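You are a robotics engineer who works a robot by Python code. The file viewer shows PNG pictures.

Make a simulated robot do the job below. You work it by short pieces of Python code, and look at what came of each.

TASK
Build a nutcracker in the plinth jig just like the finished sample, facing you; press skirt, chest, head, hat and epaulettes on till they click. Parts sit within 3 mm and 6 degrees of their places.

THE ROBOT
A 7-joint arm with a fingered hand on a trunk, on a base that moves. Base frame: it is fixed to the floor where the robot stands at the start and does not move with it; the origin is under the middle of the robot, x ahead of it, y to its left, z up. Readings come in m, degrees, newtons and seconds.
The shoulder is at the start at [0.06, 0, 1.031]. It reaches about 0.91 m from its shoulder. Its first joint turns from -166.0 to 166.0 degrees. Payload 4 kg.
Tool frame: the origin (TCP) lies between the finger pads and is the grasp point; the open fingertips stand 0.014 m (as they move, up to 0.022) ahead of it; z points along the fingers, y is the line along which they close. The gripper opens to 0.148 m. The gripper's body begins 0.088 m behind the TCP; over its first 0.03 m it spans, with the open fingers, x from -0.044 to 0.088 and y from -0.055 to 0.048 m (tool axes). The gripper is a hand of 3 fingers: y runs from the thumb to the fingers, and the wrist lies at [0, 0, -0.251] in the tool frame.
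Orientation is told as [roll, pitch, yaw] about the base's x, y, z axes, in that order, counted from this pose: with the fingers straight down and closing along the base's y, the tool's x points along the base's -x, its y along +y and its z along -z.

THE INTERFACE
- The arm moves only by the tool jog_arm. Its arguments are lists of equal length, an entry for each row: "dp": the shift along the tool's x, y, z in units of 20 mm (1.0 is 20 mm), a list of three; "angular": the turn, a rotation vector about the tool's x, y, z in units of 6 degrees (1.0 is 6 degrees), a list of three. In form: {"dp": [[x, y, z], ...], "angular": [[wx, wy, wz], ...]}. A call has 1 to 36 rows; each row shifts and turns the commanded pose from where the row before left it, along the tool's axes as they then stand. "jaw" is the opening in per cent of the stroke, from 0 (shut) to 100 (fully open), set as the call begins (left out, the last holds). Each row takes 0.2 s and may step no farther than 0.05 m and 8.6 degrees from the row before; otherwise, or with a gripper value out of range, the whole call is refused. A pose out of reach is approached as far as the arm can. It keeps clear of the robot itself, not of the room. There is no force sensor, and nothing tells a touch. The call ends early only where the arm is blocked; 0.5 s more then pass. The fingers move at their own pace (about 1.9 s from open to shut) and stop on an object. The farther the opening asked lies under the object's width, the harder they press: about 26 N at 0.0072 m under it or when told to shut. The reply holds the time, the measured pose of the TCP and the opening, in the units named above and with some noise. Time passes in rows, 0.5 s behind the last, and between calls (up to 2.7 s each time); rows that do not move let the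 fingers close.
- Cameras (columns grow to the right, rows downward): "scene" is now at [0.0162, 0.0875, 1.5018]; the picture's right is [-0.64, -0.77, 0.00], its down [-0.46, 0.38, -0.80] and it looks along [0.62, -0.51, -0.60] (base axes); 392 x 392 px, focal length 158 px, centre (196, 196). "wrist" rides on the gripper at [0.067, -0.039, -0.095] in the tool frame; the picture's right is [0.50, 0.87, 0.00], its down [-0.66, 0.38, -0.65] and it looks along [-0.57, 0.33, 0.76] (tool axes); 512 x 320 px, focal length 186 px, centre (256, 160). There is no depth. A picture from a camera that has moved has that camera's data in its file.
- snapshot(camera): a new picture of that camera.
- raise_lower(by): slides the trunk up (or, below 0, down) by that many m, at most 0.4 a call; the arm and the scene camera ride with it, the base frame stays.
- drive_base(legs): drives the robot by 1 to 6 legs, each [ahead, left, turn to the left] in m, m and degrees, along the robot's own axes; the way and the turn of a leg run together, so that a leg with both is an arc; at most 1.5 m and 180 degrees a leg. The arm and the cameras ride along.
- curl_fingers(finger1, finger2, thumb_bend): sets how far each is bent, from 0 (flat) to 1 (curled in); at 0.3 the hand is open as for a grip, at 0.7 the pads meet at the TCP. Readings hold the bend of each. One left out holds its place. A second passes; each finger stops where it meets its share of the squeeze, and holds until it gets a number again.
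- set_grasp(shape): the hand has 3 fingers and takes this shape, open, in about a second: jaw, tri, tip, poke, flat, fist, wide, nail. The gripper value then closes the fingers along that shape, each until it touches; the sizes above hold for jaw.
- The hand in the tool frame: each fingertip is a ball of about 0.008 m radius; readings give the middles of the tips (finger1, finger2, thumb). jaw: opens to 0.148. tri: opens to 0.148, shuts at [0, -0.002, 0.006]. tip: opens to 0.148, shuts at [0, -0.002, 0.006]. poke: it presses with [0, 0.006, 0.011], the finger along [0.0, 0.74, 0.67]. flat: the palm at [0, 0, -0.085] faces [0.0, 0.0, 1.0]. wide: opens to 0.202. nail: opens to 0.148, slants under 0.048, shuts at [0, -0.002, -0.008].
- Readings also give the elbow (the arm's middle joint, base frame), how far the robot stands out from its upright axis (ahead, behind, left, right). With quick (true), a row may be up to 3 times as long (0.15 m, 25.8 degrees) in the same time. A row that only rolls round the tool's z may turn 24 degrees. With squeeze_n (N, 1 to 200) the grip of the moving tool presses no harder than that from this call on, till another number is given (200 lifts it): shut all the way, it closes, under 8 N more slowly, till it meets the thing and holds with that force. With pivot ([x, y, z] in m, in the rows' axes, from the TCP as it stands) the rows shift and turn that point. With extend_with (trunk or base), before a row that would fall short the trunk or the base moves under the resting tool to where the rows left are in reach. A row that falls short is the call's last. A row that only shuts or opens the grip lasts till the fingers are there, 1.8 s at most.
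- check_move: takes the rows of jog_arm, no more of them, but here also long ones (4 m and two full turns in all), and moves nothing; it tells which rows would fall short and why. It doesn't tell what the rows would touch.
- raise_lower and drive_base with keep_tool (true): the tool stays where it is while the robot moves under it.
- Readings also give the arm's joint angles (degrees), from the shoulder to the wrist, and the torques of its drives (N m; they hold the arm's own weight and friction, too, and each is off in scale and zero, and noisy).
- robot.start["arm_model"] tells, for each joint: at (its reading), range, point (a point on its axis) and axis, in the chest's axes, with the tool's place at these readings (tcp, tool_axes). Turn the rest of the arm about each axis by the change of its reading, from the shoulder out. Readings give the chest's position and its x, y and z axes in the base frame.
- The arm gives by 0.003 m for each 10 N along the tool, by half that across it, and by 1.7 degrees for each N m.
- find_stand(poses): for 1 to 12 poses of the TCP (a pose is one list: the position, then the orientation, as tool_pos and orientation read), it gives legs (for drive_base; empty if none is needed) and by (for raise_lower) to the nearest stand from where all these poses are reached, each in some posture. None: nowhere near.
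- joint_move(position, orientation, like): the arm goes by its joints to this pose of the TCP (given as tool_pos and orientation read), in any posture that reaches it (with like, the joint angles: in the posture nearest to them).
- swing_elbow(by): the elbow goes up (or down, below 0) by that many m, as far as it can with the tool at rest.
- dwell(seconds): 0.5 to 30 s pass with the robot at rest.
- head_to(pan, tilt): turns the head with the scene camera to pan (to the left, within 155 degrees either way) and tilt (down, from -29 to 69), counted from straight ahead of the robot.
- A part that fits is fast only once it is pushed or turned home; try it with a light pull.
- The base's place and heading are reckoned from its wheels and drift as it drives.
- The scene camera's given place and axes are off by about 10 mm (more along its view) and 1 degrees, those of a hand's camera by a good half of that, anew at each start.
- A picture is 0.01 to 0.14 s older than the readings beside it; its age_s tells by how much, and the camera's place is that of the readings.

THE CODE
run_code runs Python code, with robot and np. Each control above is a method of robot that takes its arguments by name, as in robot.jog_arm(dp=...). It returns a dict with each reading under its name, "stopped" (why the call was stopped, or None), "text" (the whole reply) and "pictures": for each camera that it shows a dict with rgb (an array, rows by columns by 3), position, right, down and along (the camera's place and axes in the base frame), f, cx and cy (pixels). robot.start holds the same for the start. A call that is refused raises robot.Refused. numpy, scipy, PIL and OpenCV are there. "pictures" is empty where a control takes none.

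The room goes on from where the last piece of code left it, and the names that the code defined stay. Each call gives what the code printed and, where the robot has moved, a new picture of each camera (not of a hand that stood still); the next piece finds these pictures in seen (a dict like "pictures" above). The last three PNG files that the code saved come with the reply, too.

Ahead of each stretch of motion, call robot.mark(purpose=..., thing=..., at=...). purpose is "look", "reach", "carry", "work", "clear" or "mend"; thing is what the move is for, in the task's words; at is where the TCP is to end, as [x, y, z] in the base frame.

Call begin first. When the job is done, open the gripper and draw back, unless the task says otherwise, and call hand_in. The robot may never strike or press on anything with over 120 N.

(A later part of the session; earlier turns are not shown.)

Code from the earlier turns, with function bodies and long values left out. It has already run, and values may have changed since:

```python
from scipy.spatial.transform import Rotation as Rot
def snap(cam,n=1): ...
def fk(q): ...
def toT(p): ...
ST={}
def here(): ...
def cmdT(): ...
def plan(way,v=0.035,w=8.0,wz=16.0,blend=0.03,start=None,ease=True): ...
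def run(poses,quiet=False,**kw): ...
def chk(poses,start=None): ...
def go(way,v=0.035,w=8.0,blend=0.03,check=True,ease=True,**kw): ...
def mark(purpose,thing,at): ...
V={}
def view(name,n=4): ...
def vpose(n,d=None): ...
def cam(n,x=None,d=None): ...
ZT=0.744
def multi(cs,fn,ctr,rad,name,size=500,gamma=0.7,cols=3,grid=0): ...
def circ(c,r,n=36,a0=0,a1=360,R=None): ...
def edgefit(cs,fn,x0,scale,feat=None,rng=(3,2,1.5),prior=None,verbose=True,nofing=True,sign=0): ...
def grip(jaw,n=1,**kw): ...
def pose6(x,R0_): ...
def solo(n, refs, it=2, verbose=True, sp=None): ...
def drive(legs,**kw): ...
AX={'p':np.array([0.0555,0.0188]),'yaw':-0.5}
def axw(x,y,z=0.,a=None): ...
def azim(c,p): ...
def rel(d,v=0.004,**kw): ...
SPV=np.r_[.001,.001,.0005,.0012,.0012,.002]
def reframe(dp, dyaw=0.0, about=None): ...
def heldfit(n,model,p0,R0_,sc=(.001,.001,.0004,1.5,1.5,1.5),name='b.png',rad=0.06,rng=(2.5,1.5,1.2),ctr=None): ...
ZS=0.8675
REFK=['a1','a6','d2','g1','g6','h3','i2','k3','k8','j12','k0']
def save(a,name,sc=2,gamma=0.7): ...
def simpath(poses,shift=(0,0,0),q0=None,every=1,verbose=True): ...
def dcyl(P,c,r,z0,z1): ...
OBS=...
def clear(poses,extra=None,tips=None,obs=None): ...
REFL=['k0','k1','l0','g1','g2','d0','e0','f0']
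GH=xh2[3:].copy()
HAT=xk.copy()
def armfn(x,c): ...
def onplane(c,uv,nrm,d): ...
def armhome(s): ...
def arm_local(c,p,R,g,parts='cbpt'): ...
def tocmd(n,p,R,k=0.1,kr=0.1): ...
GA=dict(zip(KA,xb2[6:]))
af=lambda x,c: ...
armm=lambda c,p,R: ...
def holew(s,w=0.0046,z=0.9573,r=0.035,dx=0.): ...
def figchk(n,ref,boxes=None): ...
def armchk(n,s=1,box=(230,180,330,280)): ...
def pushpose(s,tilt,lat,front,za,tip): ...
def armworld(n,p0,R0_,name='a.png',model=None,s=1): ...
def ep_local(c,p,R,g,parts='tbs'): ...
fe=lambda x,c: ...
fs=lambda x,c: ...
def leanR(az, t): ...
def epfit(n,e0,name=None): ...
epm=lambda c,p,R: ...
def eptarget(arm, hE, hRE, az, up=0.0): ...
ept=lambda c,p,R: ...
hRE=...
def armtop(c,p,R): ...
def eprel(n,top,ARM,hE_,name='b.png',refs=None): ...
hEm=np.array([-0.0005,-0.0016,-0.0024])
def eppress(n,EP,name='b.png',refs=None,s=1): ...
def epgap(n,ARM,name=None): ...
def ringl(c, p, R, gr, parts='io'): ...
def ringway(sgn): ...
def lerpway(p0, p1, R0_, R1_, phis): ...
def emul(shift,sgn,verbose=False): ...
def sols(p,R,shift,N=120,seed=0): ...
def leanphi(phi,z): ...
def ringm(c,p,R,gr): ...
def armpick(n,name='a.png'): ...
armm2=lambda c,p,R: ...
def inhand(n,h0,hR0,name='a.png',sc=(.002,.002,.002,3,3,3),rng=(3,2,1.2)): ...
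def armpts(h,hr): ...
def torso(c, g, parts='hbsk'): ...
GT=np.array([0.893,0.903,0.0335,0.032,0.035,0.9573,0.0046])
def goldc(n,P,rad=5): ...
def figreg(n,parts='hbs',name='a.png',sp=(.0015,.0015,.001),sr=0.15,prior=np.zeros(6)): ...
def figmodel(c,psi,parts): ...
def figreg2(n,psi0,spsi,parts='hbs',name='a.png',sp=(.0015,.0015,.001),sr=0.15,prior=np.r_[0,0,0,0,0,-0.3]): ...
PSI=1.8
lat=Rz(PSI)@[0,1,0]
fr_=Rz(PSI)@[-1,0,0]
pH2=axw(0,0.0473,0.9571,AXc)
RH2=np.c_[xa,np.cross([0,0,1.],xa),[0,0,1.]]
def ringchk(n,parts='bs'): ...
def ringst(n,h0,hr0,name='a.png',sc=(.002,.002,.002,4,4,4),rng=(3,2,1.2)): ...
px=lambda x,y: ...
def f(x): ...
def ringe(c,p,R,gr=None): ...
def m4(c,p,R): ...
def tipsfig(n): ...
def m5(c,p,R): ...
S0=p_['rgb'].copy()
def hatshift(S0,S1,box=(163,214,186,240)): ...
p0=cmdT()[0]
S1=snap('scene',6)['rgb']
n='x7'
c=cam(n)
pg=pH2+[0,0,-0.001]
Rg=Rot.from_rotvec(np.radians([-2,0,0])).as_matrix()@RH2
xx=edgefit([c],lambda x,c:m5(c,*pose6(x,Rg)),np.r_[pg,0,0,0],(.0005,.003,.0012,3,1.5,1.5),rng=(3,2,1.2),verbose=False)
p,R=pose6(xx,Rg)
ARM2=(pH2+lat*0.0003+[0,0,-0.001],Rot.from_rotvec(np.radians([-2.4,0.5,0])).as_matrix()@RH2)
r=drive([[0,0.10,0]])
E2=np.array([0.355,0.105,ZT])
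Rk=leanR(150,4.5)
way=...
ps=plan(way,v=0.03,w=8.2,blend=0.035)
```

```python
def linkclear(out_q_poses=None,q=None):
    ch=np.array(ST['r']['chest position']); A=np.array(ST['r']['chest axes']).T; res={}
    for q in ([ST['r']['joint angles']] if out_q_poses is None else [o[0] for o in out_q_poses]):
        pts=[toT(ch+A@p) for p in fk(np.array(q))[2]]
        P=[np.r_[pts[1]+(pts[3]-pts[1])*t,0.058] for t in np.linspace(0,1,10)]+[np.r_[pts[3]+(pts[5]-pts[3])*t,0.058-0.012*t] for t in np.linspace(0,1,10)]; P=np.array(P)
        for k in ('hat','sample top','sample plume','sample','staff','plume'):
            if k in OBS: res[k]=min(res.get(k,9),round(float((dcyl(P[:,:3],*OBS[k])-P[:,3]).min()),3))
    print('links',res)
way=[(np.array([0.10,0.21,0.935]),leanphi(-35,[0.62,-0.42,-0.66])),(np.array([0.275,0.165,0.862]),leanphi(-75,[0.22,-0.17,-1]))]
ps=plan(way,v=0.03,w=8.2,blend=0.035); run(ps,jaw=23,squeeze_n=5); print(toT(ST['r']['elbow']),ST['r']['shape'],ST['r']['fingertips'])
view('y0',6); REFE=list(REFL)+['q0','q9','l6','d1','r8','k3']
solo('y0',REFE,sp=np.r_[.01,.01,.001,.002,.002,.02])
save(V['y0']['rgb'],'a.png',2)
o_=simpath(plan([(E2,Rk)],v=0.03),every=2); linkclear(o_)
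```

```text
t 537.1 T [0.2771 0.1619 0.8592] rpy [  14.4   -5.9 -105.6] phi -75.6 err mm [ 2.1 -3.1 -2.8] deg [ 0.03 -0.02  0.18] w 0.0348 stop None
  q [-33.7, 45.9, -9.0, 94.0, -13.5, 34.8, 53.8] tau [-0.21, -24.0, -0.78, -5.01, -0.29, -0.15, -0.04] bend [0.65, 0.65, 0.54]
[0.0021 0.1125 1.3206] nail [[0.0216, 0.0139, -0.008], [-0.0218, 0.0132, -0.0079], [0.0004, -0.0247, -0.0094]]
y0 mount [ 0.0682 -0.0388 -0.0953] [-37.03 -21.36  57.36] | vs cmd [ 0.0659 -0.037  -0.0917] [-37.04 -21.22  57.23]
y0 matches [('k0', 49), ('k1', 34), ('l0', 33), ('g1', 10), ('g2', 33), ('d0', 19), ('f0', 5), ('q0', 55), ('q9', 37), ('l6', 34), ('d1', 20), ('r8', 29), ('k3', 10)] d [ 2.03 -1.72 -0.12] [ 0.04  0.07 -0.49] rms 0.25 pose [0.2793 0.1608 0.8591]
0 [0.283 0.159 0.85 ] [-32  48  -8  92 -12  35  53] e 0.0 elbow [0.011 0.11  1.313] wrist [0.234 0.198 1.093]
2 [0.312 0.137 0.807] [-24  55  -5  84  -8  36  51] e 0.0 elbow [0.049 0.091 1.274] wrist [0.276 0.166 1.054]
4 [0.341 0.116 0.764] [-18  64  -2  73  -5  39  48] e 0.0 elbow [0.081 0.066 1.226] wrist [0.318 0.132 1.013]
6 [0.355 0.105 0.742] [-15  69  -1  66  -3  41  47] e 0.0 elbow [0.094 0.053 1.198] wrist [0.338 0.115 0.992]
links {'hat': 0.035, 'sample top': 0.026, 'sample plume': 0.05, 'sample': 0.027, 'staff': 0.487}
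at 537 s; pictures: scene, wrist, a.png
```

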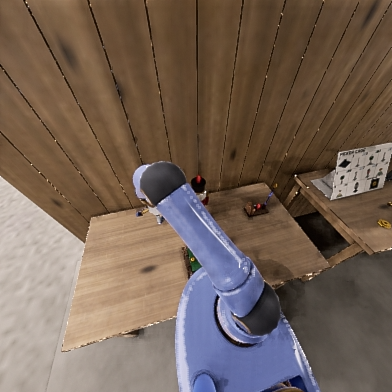

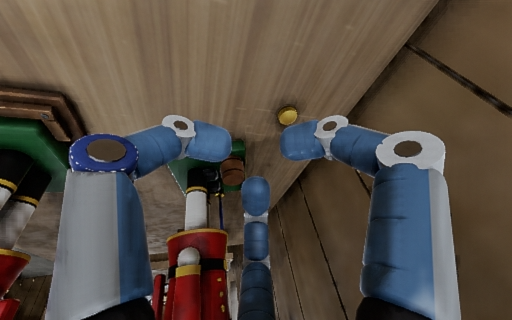

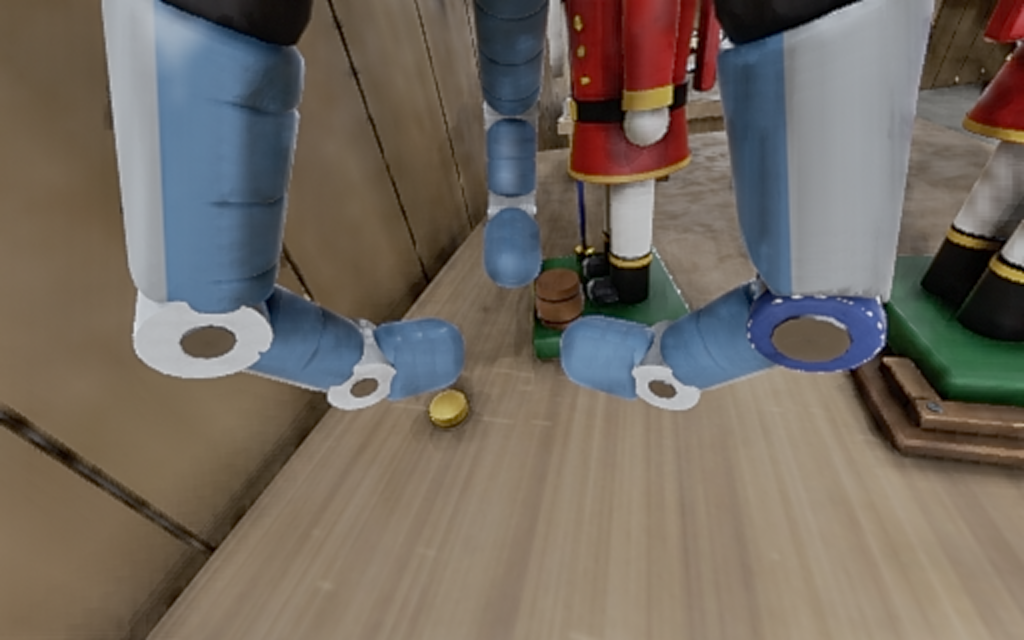

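```python
reframe([0.002,-0.0017],-0.2)
E2=epfit('y0',E2); print(E2)
tipsN=np.array(ST['r']['fingertips']); cen=np.array([0.0,-0.0005,0])
go([(E2+[0,0,0.018]+[-0.002,0.003,0.002],Rk)],v=0.022); linkclear()
view('y1',6); solo('y1',REFE+['y0'],sp=SPV*3); E2=epfit('y1',E2,'a.png'); print(E2)
for n in [k for k in V if k[0]=='q'][-5:]:
    pt,Rt=vpose(n); W=np.array(V[n]['r']['fingertips'])@Rt.T+pt; print(n,np.round(pt,4),'tips over table',np.round((W[:,2]-ZT)*1e3,1),V[n]['r']['shape'],V[n]['r']['grip_width'],V[n]['r']['joint torques'][1],V[n]['r']['time_s'])
```

```text
fit [0.3575 0.1095] sd [0.0002 0.0002] rms 0.52
ep in tool [-16.3  59.  129.8] tips over table [125.8 130.  119.8]
[0.3575 0.1095 0.7423]
t 539.0 T [0.3581 0.1114 0.7614] rpy [   4.6    0.2 -120.2] phi -90.2 err mm [ 2.5 -1.  -0.9] deg [ 0.12 -0.19 -0.17] w 0.0348 stop None
  q [-15.6, 67.1, -1.4, 67.0, -2.8, 42.6, 47.5] tau [-0.08, -28.34, -0.09, -5.33, -0.03, -0.15, -0.03] bend [0.65, 0.65, 0.54]
links {'hat': 0.043, 'sample top': 0.03, 'sample plume': 0.053, 'sample': 0.04, 'staff': 0.493}
y1 mount [ 0.0684 -0.0386 -0.0958] [-36.97 -21.42  57.3 ] | vs cmd [ 0.0686 -0.0359 -0.0949] [-36.94 -21.27  57.55]
y1 matches [('k0', 12), ('k1', 6), ('l0', 4), ('g2', 4), ('d0', 3), ('q0', 18), ('q9', 15), ('l6', 11), ('r8', 9), ('y0', 15)] d [-0.22 -1.34 -0.18] [ 0.05  0.06 -0.16] rms 0.3 pose [0.3582 0.1106 0.7616]
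fit [0.3575 0.1084] sd [0.0001 0.0001] rms 0.47
ep in tool [-2.3 -0.4 11.3] tips over table [28.5 28.2 26.8]
[0.3575 0.1084 0.7423]
q15 [0.1485 0.1945 0.761 ] tips over table [28.8 28.5 24.3] nail 0.0204 -18.98 440.3
q16 [0.1492 0.1943 0.7461] tips over table [13.9 14.7  6.9] nail 0.0331 -19.72 442.8
q17 [0.1482 0.1922 0.7413] tips over table [8.1 8.7 5.1] nail 0.0338 -18.4 444.5
q18 [0.1485 0.1932 0.7398] tips over table [7.4 6.5 6.1] nail 0.0223 -18.98 446.4
q19 [0.1499 0.1927 0.7618] tips over table [29.4 28.2 26.2] nail 0.0214 -19.63 447.9
at 539 s; pictures: scene, wrist, a.png
```

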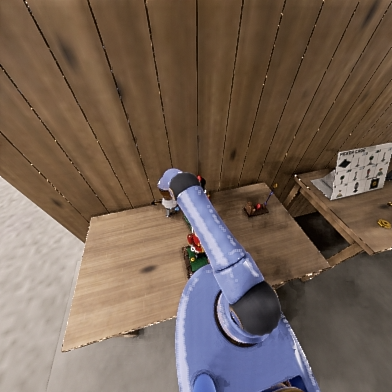

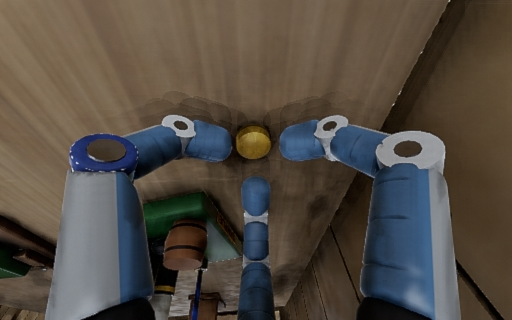

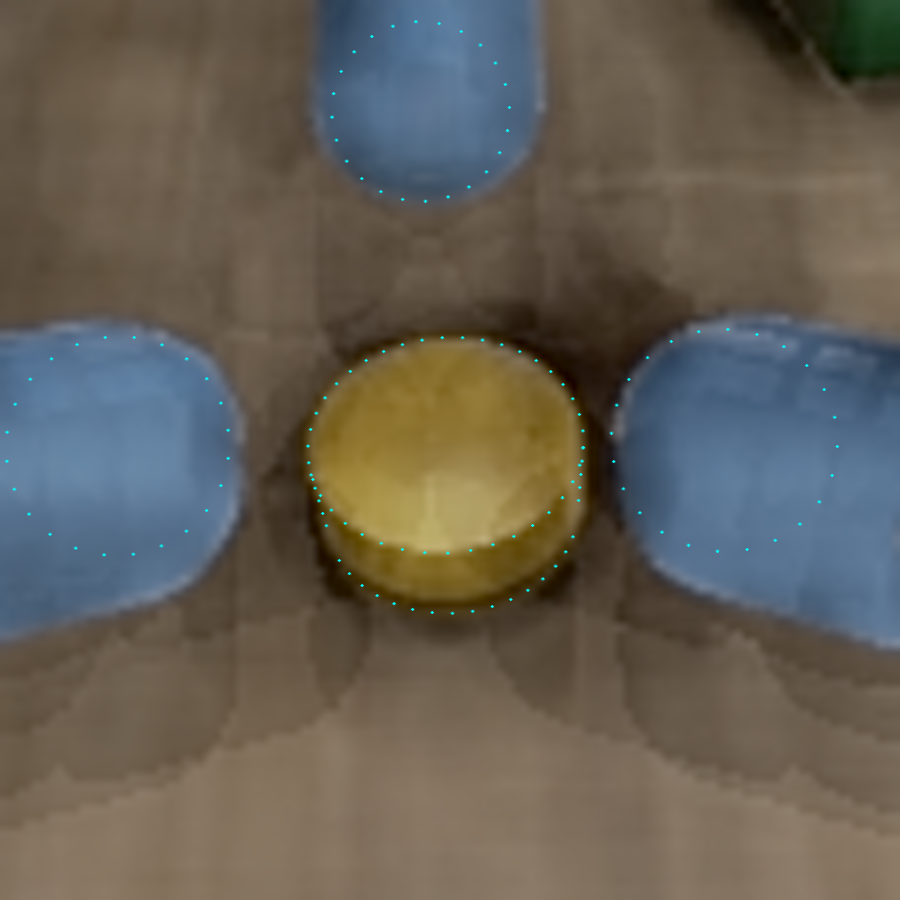

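```python
tg=np.array([0.3585,0.1078,0.7405]); pt,_=vpose('y1'); d=tg-pt; p0=cmdT()[0]
go([(p0+[d[0],d[1],-0.009],None),(p0+d,None)],v=0.006,blend=0.003)
view('y2',4); solo('y2',REFE+['y0','y1'],sp=SPV*3); E2=epfit('y2',E2,'a.png'); print(E2)
```

```text
t 540.7 T [0.3596 0.1103 0.7402] rpy [   4.6    0.3 -120.1] phi -90.1 err mm [ 3.7  0.7 -1. ] deg [ 0.21 -0.24 -0.07] w 0.0348 stop None
  q [-15.5, 69.7, -1.4, 65.7, -2.7, 41.3, 47.4] tau [0.09, -24.9, -0.38, -5.06, -0.2, -0.11, -0.02] bend [0.65, 0.65, 0.54]
y2 mount [ 0.0689 -0.0388 -0.0957] [-37.03 -21.61  57.29] | vs cmd [ 0.0709 -0.036  -0.0947] [-36.96 -21.34  57.49]
y2 matches [('k0', 6), ('k1', 4), ('g2', 3), ('q0', 16), ('q9', 12), ('l6', 6), ('r8', 6), ('y0', 13), ('y1', 19)] d [-2.1  -0.45  0.74] [ 0.01 -0.04 -0.18] rms 0.23 pose [0.3578 0.1106 0.7413]
fit [0.3576 0.1093] sd [0.0001 0.0001] rms 0.46
ep in tool [-1.3  1.2 -8.9] tips over table [8.2 7.9 6.1]
[0.3576 0.1093 0.7423]
at 541 s; pictures: scene, wrist, a.png
```

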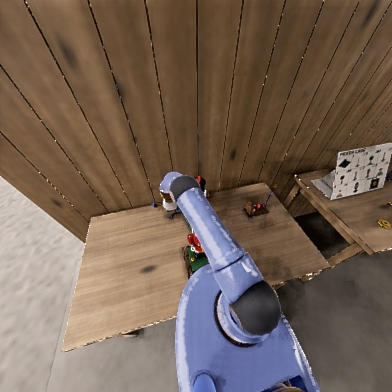

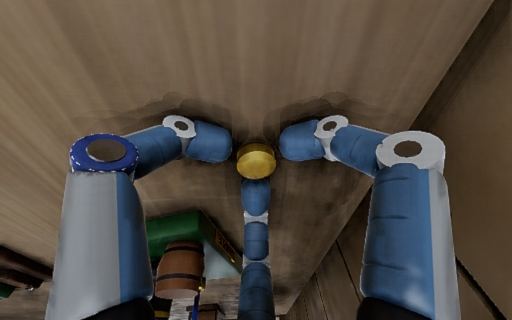

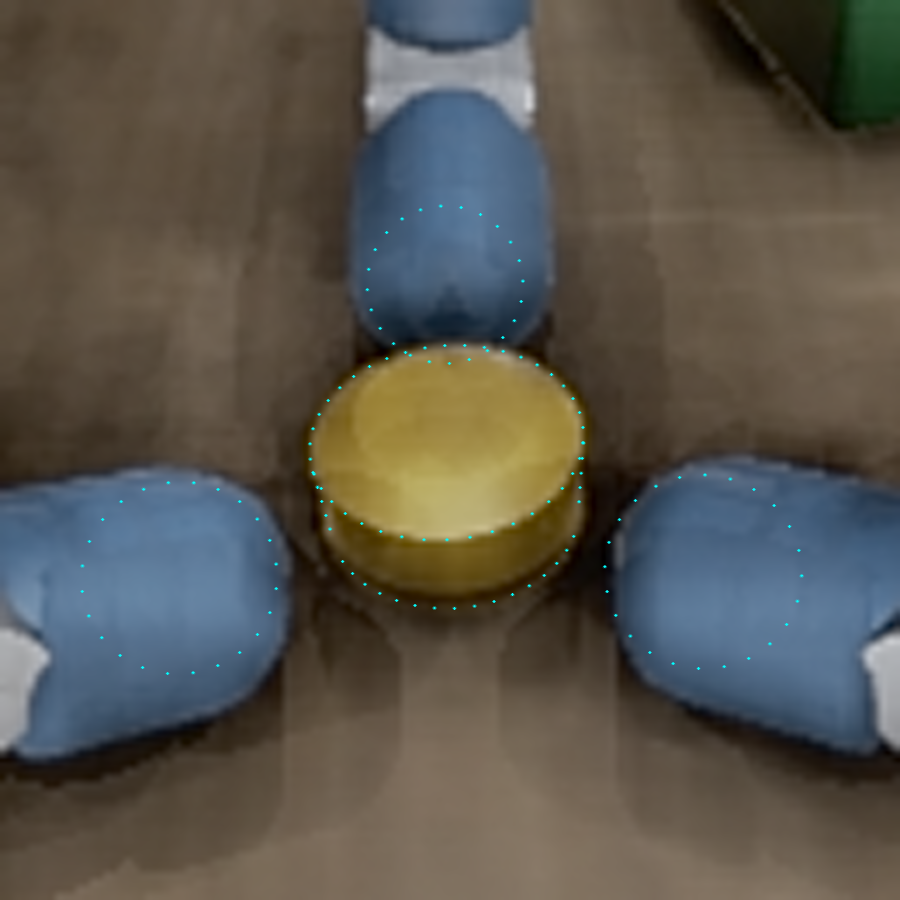

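```python
grip(0,squeeze_n=5)
view('y3',2)
mark('carry','epaulette',ARM2[0]+[0,0,0.016])
p0,Rc=cmdT()
run([(p0+[0,0,dz],Rc) for dz in (0.0,0.002,0.006,0.013,0.021)]); print(ST['r']['fingertips'])
view('y4',6); hE2,hRE2=heldfit('y4',ept,hEm,hRE,name='a.png',rad=0.035,ctr=[0,0,-0.008]); print(hE2,hRE2[:,2])
```

```text
t 541.9 T [0.3587 0.109  0.7409] rpy [   4.6    0.2 -120.1] phi -90.1 err mm [ 2.9 -0.6 -0.3] deg [ 0.12 -0.19 -0.07] w 0.0222 stop None
  q [-15.5, 69.8, -1.4, 65.6, -2.7, 41.3, 47.4] tau [-0.2, -25.83, -0.23, -4.98, -0.11, -0.1, -0.02] bend [0.71, 0.71, 0.57]
  tips [[0.0147, 0.0096, -0.0091], [-0.015, 0.0077, -0.0093], [-0.0008, -0.0194, -0.0087]]
y3 mount [ 0.0691 -0.0392 -0.0943] [-37.04 -21.35  57.36] | vs cmd [ 0.0698 -0.0365 -0.094 ] [-37.02 -21.16  57.53]
t 543.3 T [0.3572 0.1092 0.7594] rpy [   4.7    0.3 -120.1] phi -90.1 err mm [ 1.4 -0.5 -2.8] deg [ 0.16 -0.32 -0.07] w 0.0221 stop None
  q [-15.6, 67.0, -1.5, 67.5, -2.7, 42.1, 47.3] tau [-0.48, -26.93, -0.28, -5.77, -0.04, 0.06, 0.0] bend [0.71, 0.71, 0.57]
[[0.0151, 0.0076, -0.0086], [-0.0156, 0.0078, -0.007], [-0.0008, -0.0194, -0.0087]]
y4 mount [ 0.0691 -0.0383 -0.0955] [-36.88 -21.53  57.35] | vs cmd [ 0.069  -0.0373 -0.0928] [-36.9  -21.21  57.58]
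fit [ 0.0005 -0.0015 -0.0024  0.0435  0.5098 -0.0529] sd [0.0003 0.0002 0.0003 0.7262 0.6546 1.4917] rms 0.44
[ 0.0005 -0.0015 -0.0024] [-0.0264  0.0404 -0.9988]
at 543 s; pictures: scene, wrist, a.png
```

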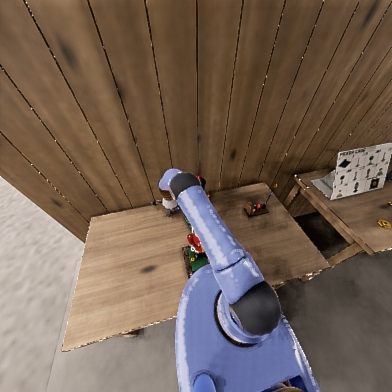

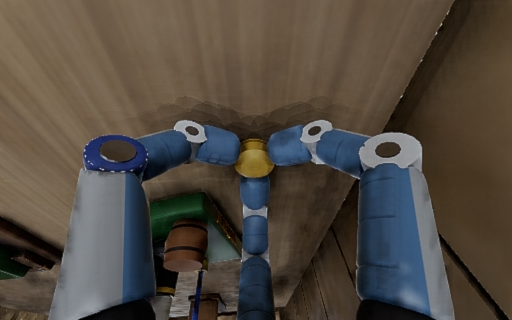

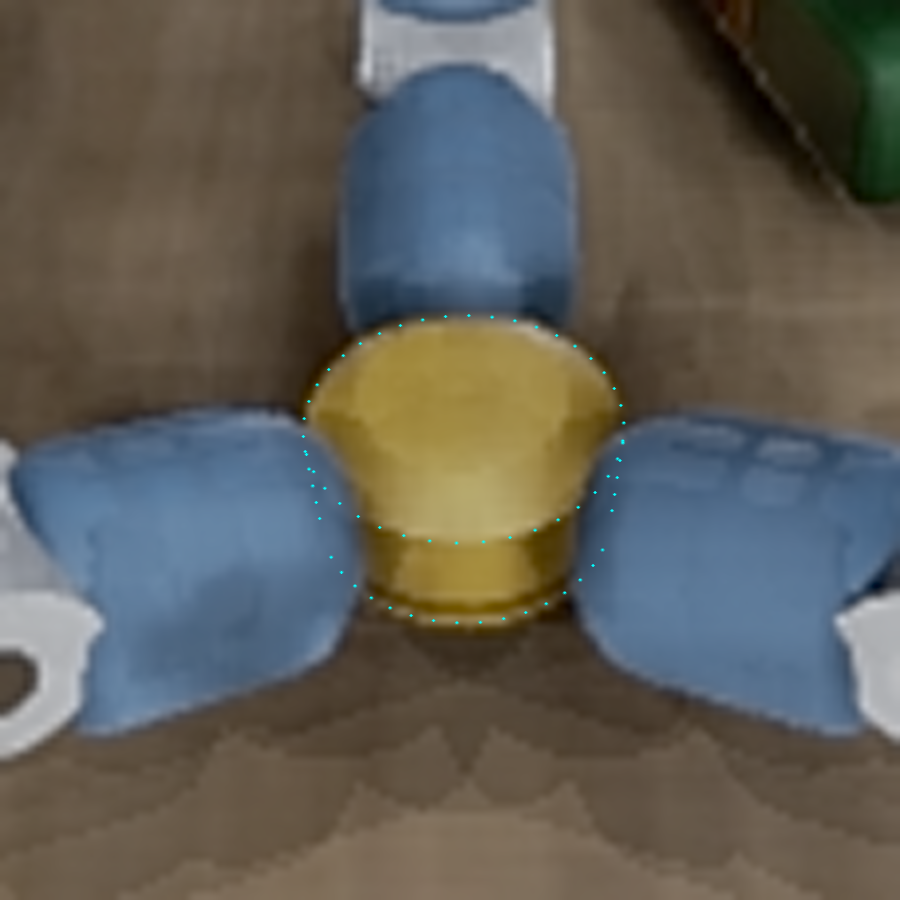

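```python
top2=ARM2[0]+ARM2[1]@[0,0,GA['zt']]; print(top2)
Rp2=leanR(91.8,23); hE2m=np.array([0.0002,-0.0015,-0.0024])
q2_=top2+lat*0.014+[0,0,0.019]-Rp2@hE2m
way=[(np.array([0.31,0.145,0.85]),leanphi(-100,[0.08,-0.1,-1])),(np.array([0.14,0.15,0.99]),leanphi(-135,[0.03,-0.33,-1])),(q2_+[0.005,0.02,0.004],Rp2),(q2_,Rp2)]
ps=plan(way,v=0.025,w=6,blend=0.025); clear(ps); print(len(ps),chk(ps+[(top2+[0,0,0.002],Rp2)]))
o_=simpath(ps,every=4); linkclear(o_)
```

```text
[0.0557 0.0652 0.9684]
   body (0.0186, 19, [-0.016, 0.008, -0.007])
   head (0.0137, 19, [0.029, 0.015, -0.012])
   beard (0.0274, 19, [-0.03, 0.015, -0.012])
   handle (0.0293, 19, [0.029, 0.015, -0.012])
   sample (0.0539, 0, [0.0, 0.0, -0.125])
   sample top (0.0829, 0, [0.0, 0.0, -0.125])
   hat (0.0156, 19, [0.0, 0.04, -0.098])
   arm1 (0.0803, 19, [-0.03, 0.015, -0.012])
   jig (0.1732, 7, [-0.03, 0.015, -0.012])
   wall (0.1012, 0, [0.02, 0.035, -0.098])
   staff (0.5205, 0, [-0.041, 0.02, -0.035])
   rack (0.3766, 0, [-0.041, 0.02, -0.035])
   sample plume (0.1069, 0, [0.0, 0.0, -0.125])
   arm2 (0.0098, 19, [-0.016, 0.008, -0.007])
   ring (0.0766, 19, [-0.001, -0.019, -0.009])
20 every row is in reach
0 [0.35  0.114 0.773] [-17  65  -2  70  -3  42  49] e 0.0 elbow [0.085 0.061 1.224] wrist [0.333 0.126 1.023]
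4 [0.306 0.143 0.851] [-25  51  -5  82  -4  45  66] e 0.0 elbow [0.039 0.086 1.294] wrist [0.286 0.17  1.1  ]
8 [0.234 0.147 0.913] [-38  39 -14  96  -5  48  86] e 0.0 elbow [-0.028  0.107  1.354] wrist [0.216 0.197 1.158]
12 [0.16  0.149 0.973] [-50  28 -20 105  -8  56 107] e 0.0 elbow [-0.092  0.104  1.395] wrist [0.15  0.222 1.213]
16 [0.082 0.112 0.99 ] [-59  17 -24 119 -13  58 128] e 0.0 elbow [-0.142  0.074  1.425] wrist [0.078 0.204 1.223]
19 [0.055 0.077 0.986] [-60  13 -26 127 -17  55 134] e 0.0 elbow [-0.156  0.052  1.434] wrist [0.052 0.175 1.216]
links {'hat': 0.053, 'sample top': 0.039, 'sample plume': 0.06, 'sample': 0.051, 'staff': 0.502}
at 543 s; pictures: scene, wrist
```

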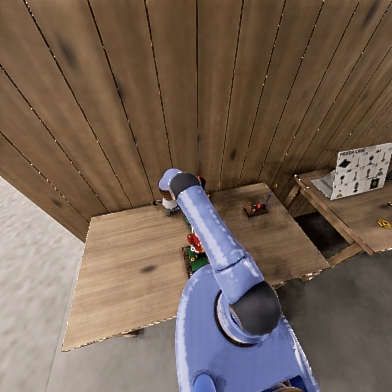

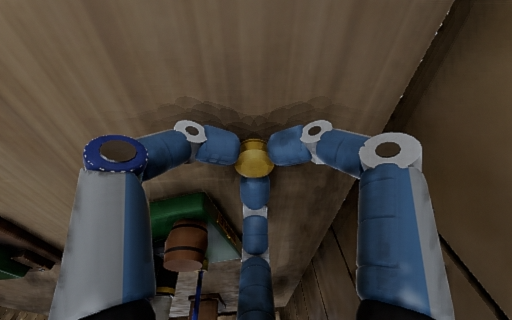

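```python
q2_=top2+lat*0.018+[0,0,0.021]-Rp2@hE2m
way[-2]=(q2_+[0.005,0.02,0.004],Rp2); way[-1]=(q2_,Rp2)
go(way,v=0.025,w=6,blend=0.025); print(ST['r']['fingertips'],toT(ST['r']['elbow']))
view('y5',8); REF2=REFK+['n5','n10','o6','o11','p9','r8','y0','k0','g1']
REF2=list(dict.fromkeys(REF2)); solo('y5',REF2,sp=SPV*3)
c=cam('y5'); save(V['y5']['rgb'],'a.png',2)
multi([c],lambda c:arm_local(c,*ARM2,GA,'cbt')+torso(c,GT,'b'),top2+[0,0,-0.015],0.06,'b.png',size=1000,gamma=0.55)
```

```text
t 547.7 T [0.0573 0.0819 0.9847] rpy [  23.3    0.  -178.1] phi -148.1 err mm [ 2.3  1.  -3. ] deg [-0.3  -0.01  0.13] w 0.022 stop None
  q [-65.3, 13.7, -30.5, 127.0, -15.3, 55.0, 133.3] tau [0.07, -11.31, -0.72, -5.17, -0.24, 0.54, -0.06] bend [0.71, 0.71, 0.57]
[[0.0164, 0.0075, -0.0093], [-0.0156, 0.0078, -0.007], [-0.0008, -0.0194, -0.0087]] [-0.1569  0.0618  1.4315]
y5 mount [ 0.0655 -0.0398 -0.0948] [-36.97 -21.25  57.26] | vs cmd [ 0.0676 -0.0425 -0.0922] [-37.23 -21.01  57.23]
y5 matches [('a1', 54), ('a6', 47), ('d2', 57), ('g1', 22), ('g6', 45), ('h3', 41), ('i2', 32), ('k3', 44), ('k8', 42), ('j12', 33), ('k0', 24), ('n5', 42), ('n10', 22), ('o6', 30), ('o11', 34), ('p9', 47), ('r8', 26), ('y0', 3)] d [-1.53  0.17  0.03] [ 0.11 -0.05 -0.19] rms 0.12 pose [0.055  0.0824 0.9844]
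at 548 s; pictures: scene, wrist, a.png, b.png
```

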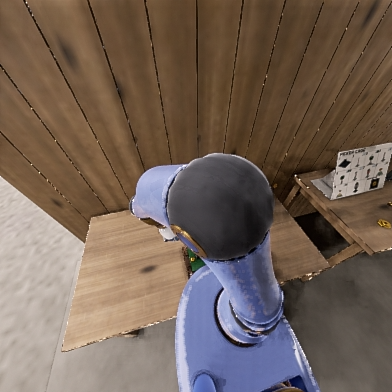

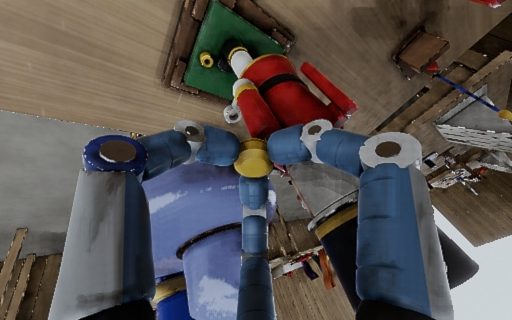

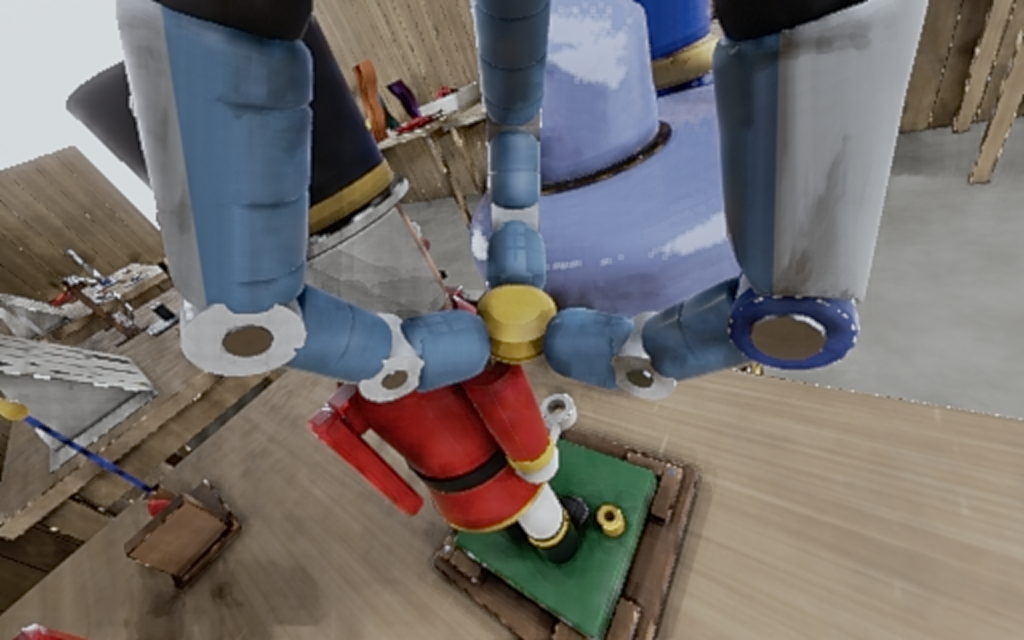

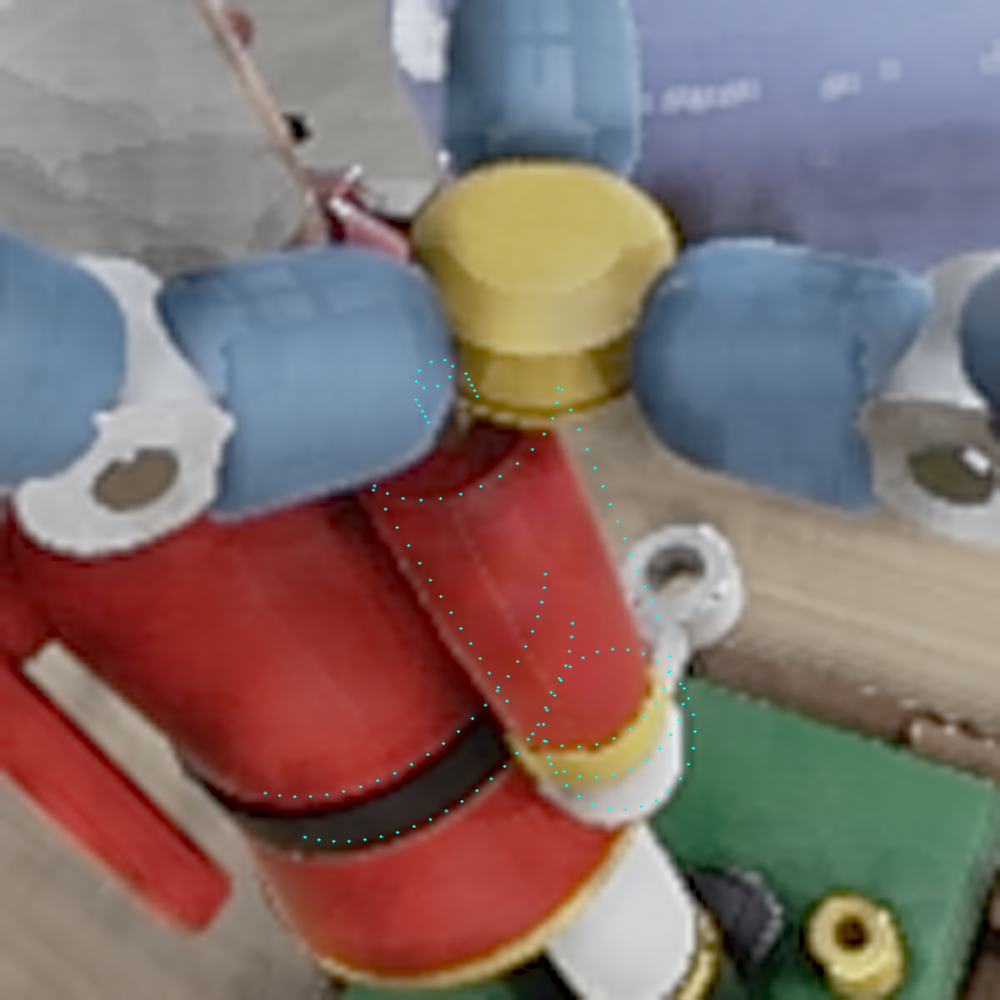

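```python
print(ZS)
def whole(c,d=np.zeros(3)):
    a=azim(c,AX['p']); A=AX['p']
    out=torso(c,GT,'b')+[circ([A[0],A[1],ZS+0.002],0.0396,24,a-60,a+60),circ(axw(-0.028,0.048,0.7865),0.0036,16,0,338),circ([HAT[0],HAT[1],HAT[2]],GH[2],18,a-60,a+60)]
    return [q+d for q in out]
multi(['y5','r7','r8','r9'],lambda c:whole(c),axw(0,0.0,0.87),0.11,'a.png',size=750,gamma=0.55,cols=2)
for k,nm in ((slice(0,2),'belt'),(slice(2,3),'hem'),(slice(3,4),'socket'),(slice(4,5),'hat')):
    print(nm)
    for n in ['y5','r7']:
        try: x=edgefit([n],lambda x,c:whole(c,np.r_[x,0])[k],[0,0],[.003,.003],rng=(4,2.5,1.2),verbose=False); print('  ',n,np.round(x*1e3,1))
        except Exception as e: print('  ',n,'-')
```

```text
0.8675
belt
   y5 [ 2.1 -0.6]
   r7 [ 0.1 -0.1]
hem
   y5 [-0.5  1.8]
   r7 [ 1.6 -0.1]
socket
   y5 [2.7 0. ]
   r7 [ 0.8 -0.9]
hat
   y5 [1.2 1.8]
   r7 [-1.5 -2.4]
at 548 s; pictures: a.png
```

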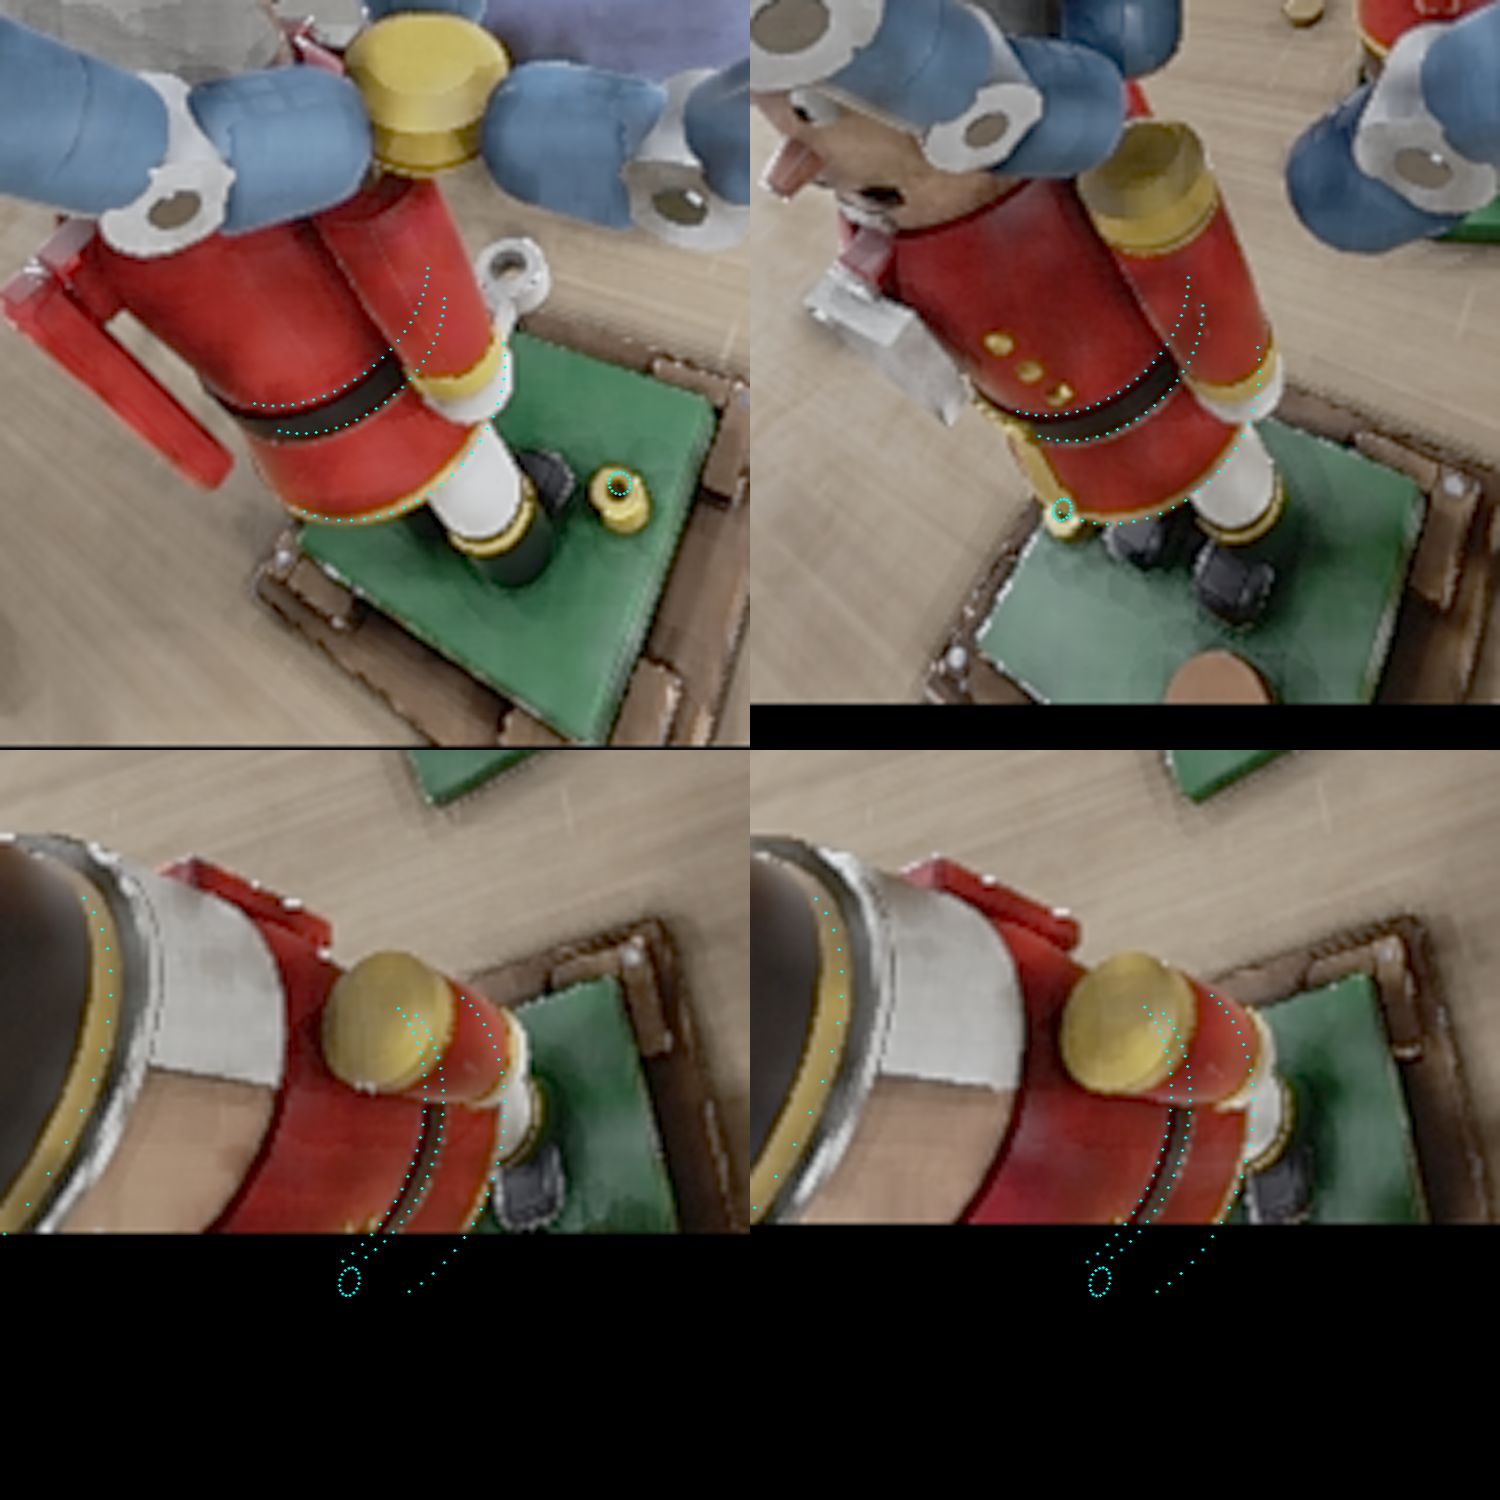

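```python
ARM2b=(ARM2[0]+[0.002,-0.0003,0],ARM2[1]); top2b=top2+[0.002,-0.0003,0]
hRE=hRE2
d=eprel('y5',top2b,ARM2b,hE2m,refs=REF2)
want=np.array([-0.0002,0.0012,0.0115])
rel(want-d,v=0.006)
view('y6',8); d=eprel('y6',top2b,ARM2b,hE2m,refs=REF2+['y5'])
```

```text
d [-1.5  0.2  0. ]
fit [ 0.0005 -0.0016 -0.0024 -0.8167 -0.5138  0.0029] sd [0.0003 0.0002 0.0003 0.785  0.703  1.4993] rms 0.52
fit [ 0.0574  0.063   0.956   0.9238 -0.8404  0.0244] sd [0.0002 0.0003 0.0003 0.3617 0.2751 0.6996] rms 0.76
arm top vs nominal [-0.38 -1.55  0.  ] | hand [ 0.53 -1.56 -2.4 ] | ep base - arm top [-1.86 21.48 17.63] tilt 21.7
t 549.3 T [0.0572 0.0606 0.9782] rpy [  23.3    0.1 -177.9] phi -147.9 err mm [ 0.6  0.  -3.4] deg [-0.3  -0.11  0.33] w 0.0221 stop None
  q [-63.6, 12.9, -31.7, 129.3, -16.7, 52.8, 131.8] tau [-0.05, -11.64, -0.62, -4.73, -0.35, 0.36, -0.04] bend [0.7, 0.71, 0.57]
y6 mount [ 0.07   -0.0388 -0.0962] [-36.99 -21.42  57.42] | vs cmd [ 0.07   -0.041  -0.0931] [-37.18 -20.99  57.3 ]
d [-1.6  0.6  1.2]
fit [ 0.0011 -0.0018 -0.0028  1.1417 -0.1479 -0.0925] sd [0.0003 0.0002 0.0003 0.7674 0.6267 1.496 ] rms 0.45
fit [ 0.0573  0.063   0.9561  1.0373 -0.9661  0.0316] sd [0.0003 0.0003 0.0003 0.2955 0.2874 0.6997] rms 0.71
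arm top vs nominal [-0.53 -1.52  0.  ] | hand [ 0.77 -1.66 -2.4 ] | ep base - arm top [ 0.51  0.71 13.08] tilt 19.8
at 549 s; pictures: scene, wrist, b.png
```

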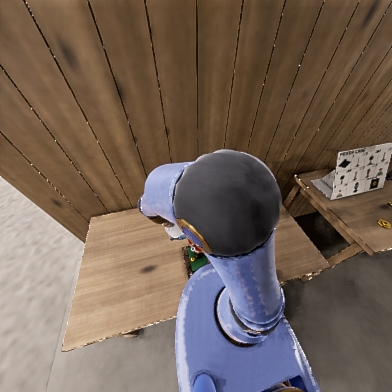

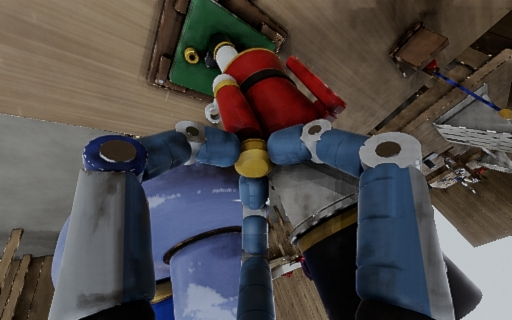

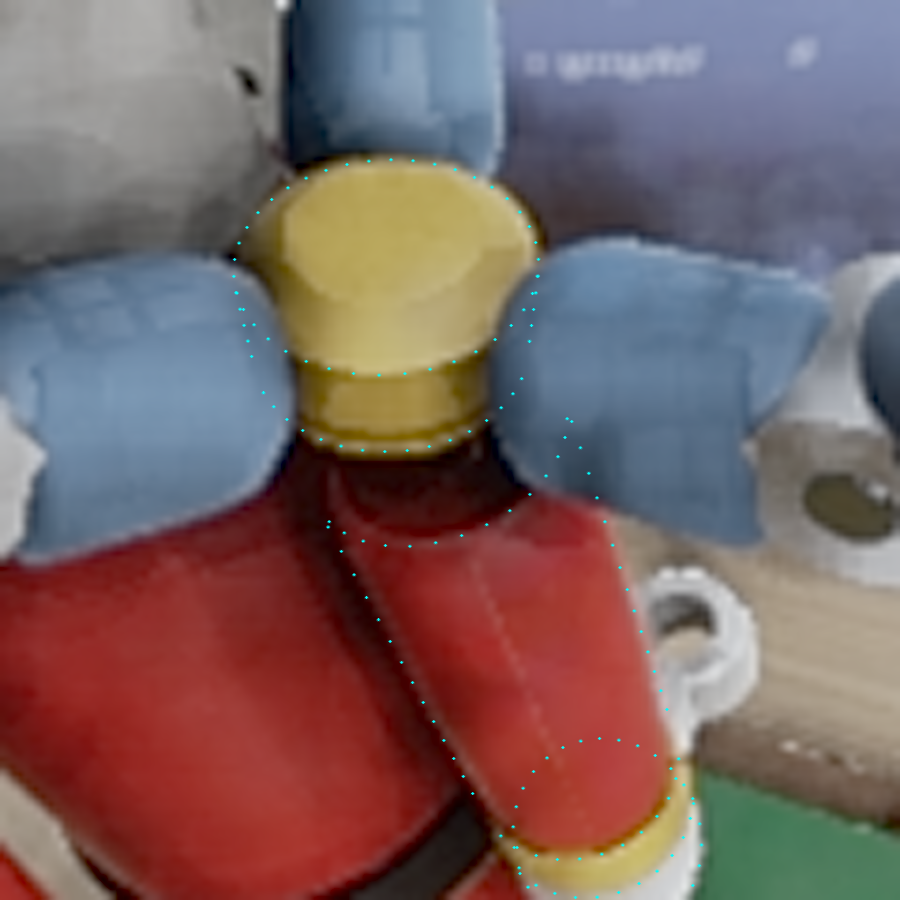

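```python
hE2m=np.array([0.0005,-0.0016,-0.0024])
rel(np.array([-0.0003,0.0,0.0086])-d,v=0.003)
view('y7',8); d=eprel('y7',top2b,ARM2b,hE2m,refs=REF2+['y5'])
```

```text
t 550.5 T [0.0581 0.0594 0.9758] rpy [  23.3    0.1 -177.9] phi -147.9 err mm [ 2.3 -0.4 -1.3] deg [-0.3  -0.11  0.33] w 0.0221 stop None
  q [-63.4, 13.4, -31.7, 129.7, -16.6, 52.0, 131.8] tau [-0.1, -10.95, -0.69, -4.58, -0.34, 0.38, -0.02] bend [0.7, 0.71, 0.57]
y7 mount [ 0.0678 -0.0395 -0.0956] [-37.   -21.41  57.4 ] | vs cmd [ 0.0695 -0.0404 -0.0942] [-37.18 -20.97  57.29]
d [-1.4  0.9  0.1]
fit [ 0.0011 -0.0018 -0.0028  0.9919 -0.0154 -0.0845] sd [0.0003 0.0002 0.0003 0.7607 0.6089 1.496 ] rms 0.42
fit [ 0.0572  0.0629  0.9561  0.9967 -1.0087  0.0343] sd [0.0002 0.0003 0.0003 0.3016 0.2809 0.6997] rms 0.69
arm top vs nominal [-0.6  -1.65  0.  ] | hand [ 0.8  -1.65 -2.4 ] | ep base - arm top [0.66 0.09 9.18] tilt 20.0
at 551 s; pictures: scene, wrist, b.png
```

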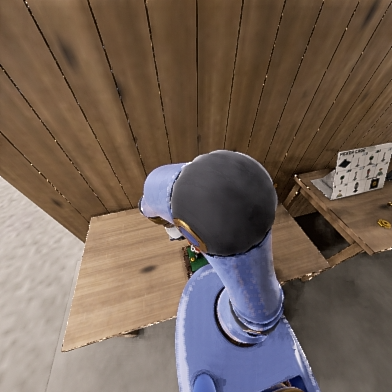

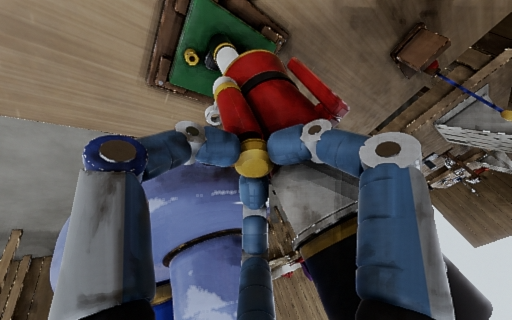

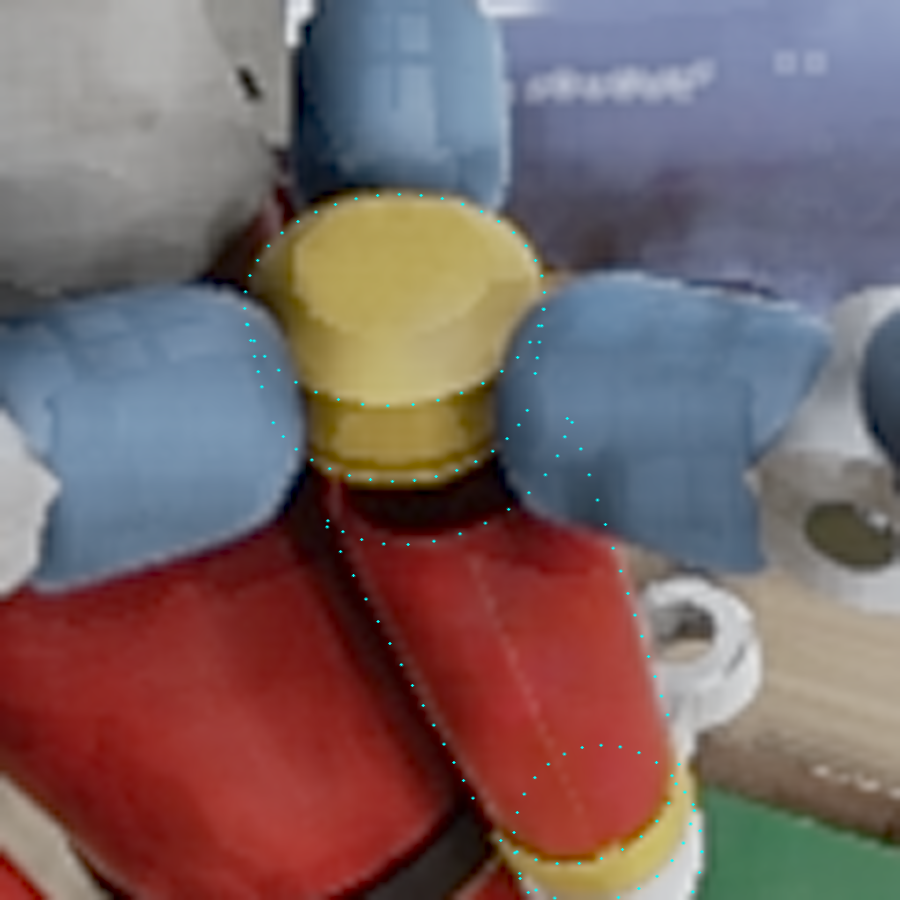

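```python
p0=cmdT()[0]
go([(p0+[-0.0012,-0.0002,-0.0015],None),(p0+[-0.0014,-0.0005,-0.0051],None)],v=0.0018,blend=0.001)
view('y8',6); d=eprel('y8',top2b,ARM2b,hE2m,refs=REF2+['y5'])
```

```text
t 551.9 T [0.0553 0.0607 0.9707] rpy [  23.3    0.1 -177.9] phi -147.9 err mm [ 0.9  1.3 -1.3] deg [-0.3  -0.11  0.33] w 0.0223 stop None
  q [-63.4, 13.9, -31.6, 130.3, -16.5, 50.9, 132.1] tau [0.34, -10.31, -0.94, -3.46, -0.38, 0.82, -0.03] bend [0.7, 0.71, 0.57]
y8 mount [ 0.0686 -0.0387 -0.0939] [-37.15 -21.5   57.32] | vs cmd [ 0.0689 -0.0412 -0.0933] [-37.34 -21.06  57.2 ]
d [-0.9  0.2  0.2]
fit [ 0.0004 -0.0012 -0.0028 -0.0542 -0.467  -0.0189] sd [0.0003 0.0002 0.0003 1.0696 1.0272 1.4993] rms 0.32
fit [ 0.0572  0.0628  0.9561  1.2409 -1.3712  0.0476] sd [0.0002 0.0003 0.0003 0.3164 0.2651 0.6997] rms 0.78
arm top vs nominal [-0.72 -1.91  0.  ] | hand [ 0.14 -1.01 -2.4 ] | ep base - arm top [-1.83 -0.52  3.95] tilt 21.0
at 552 s; pictures: scene, wrist, b.png
```

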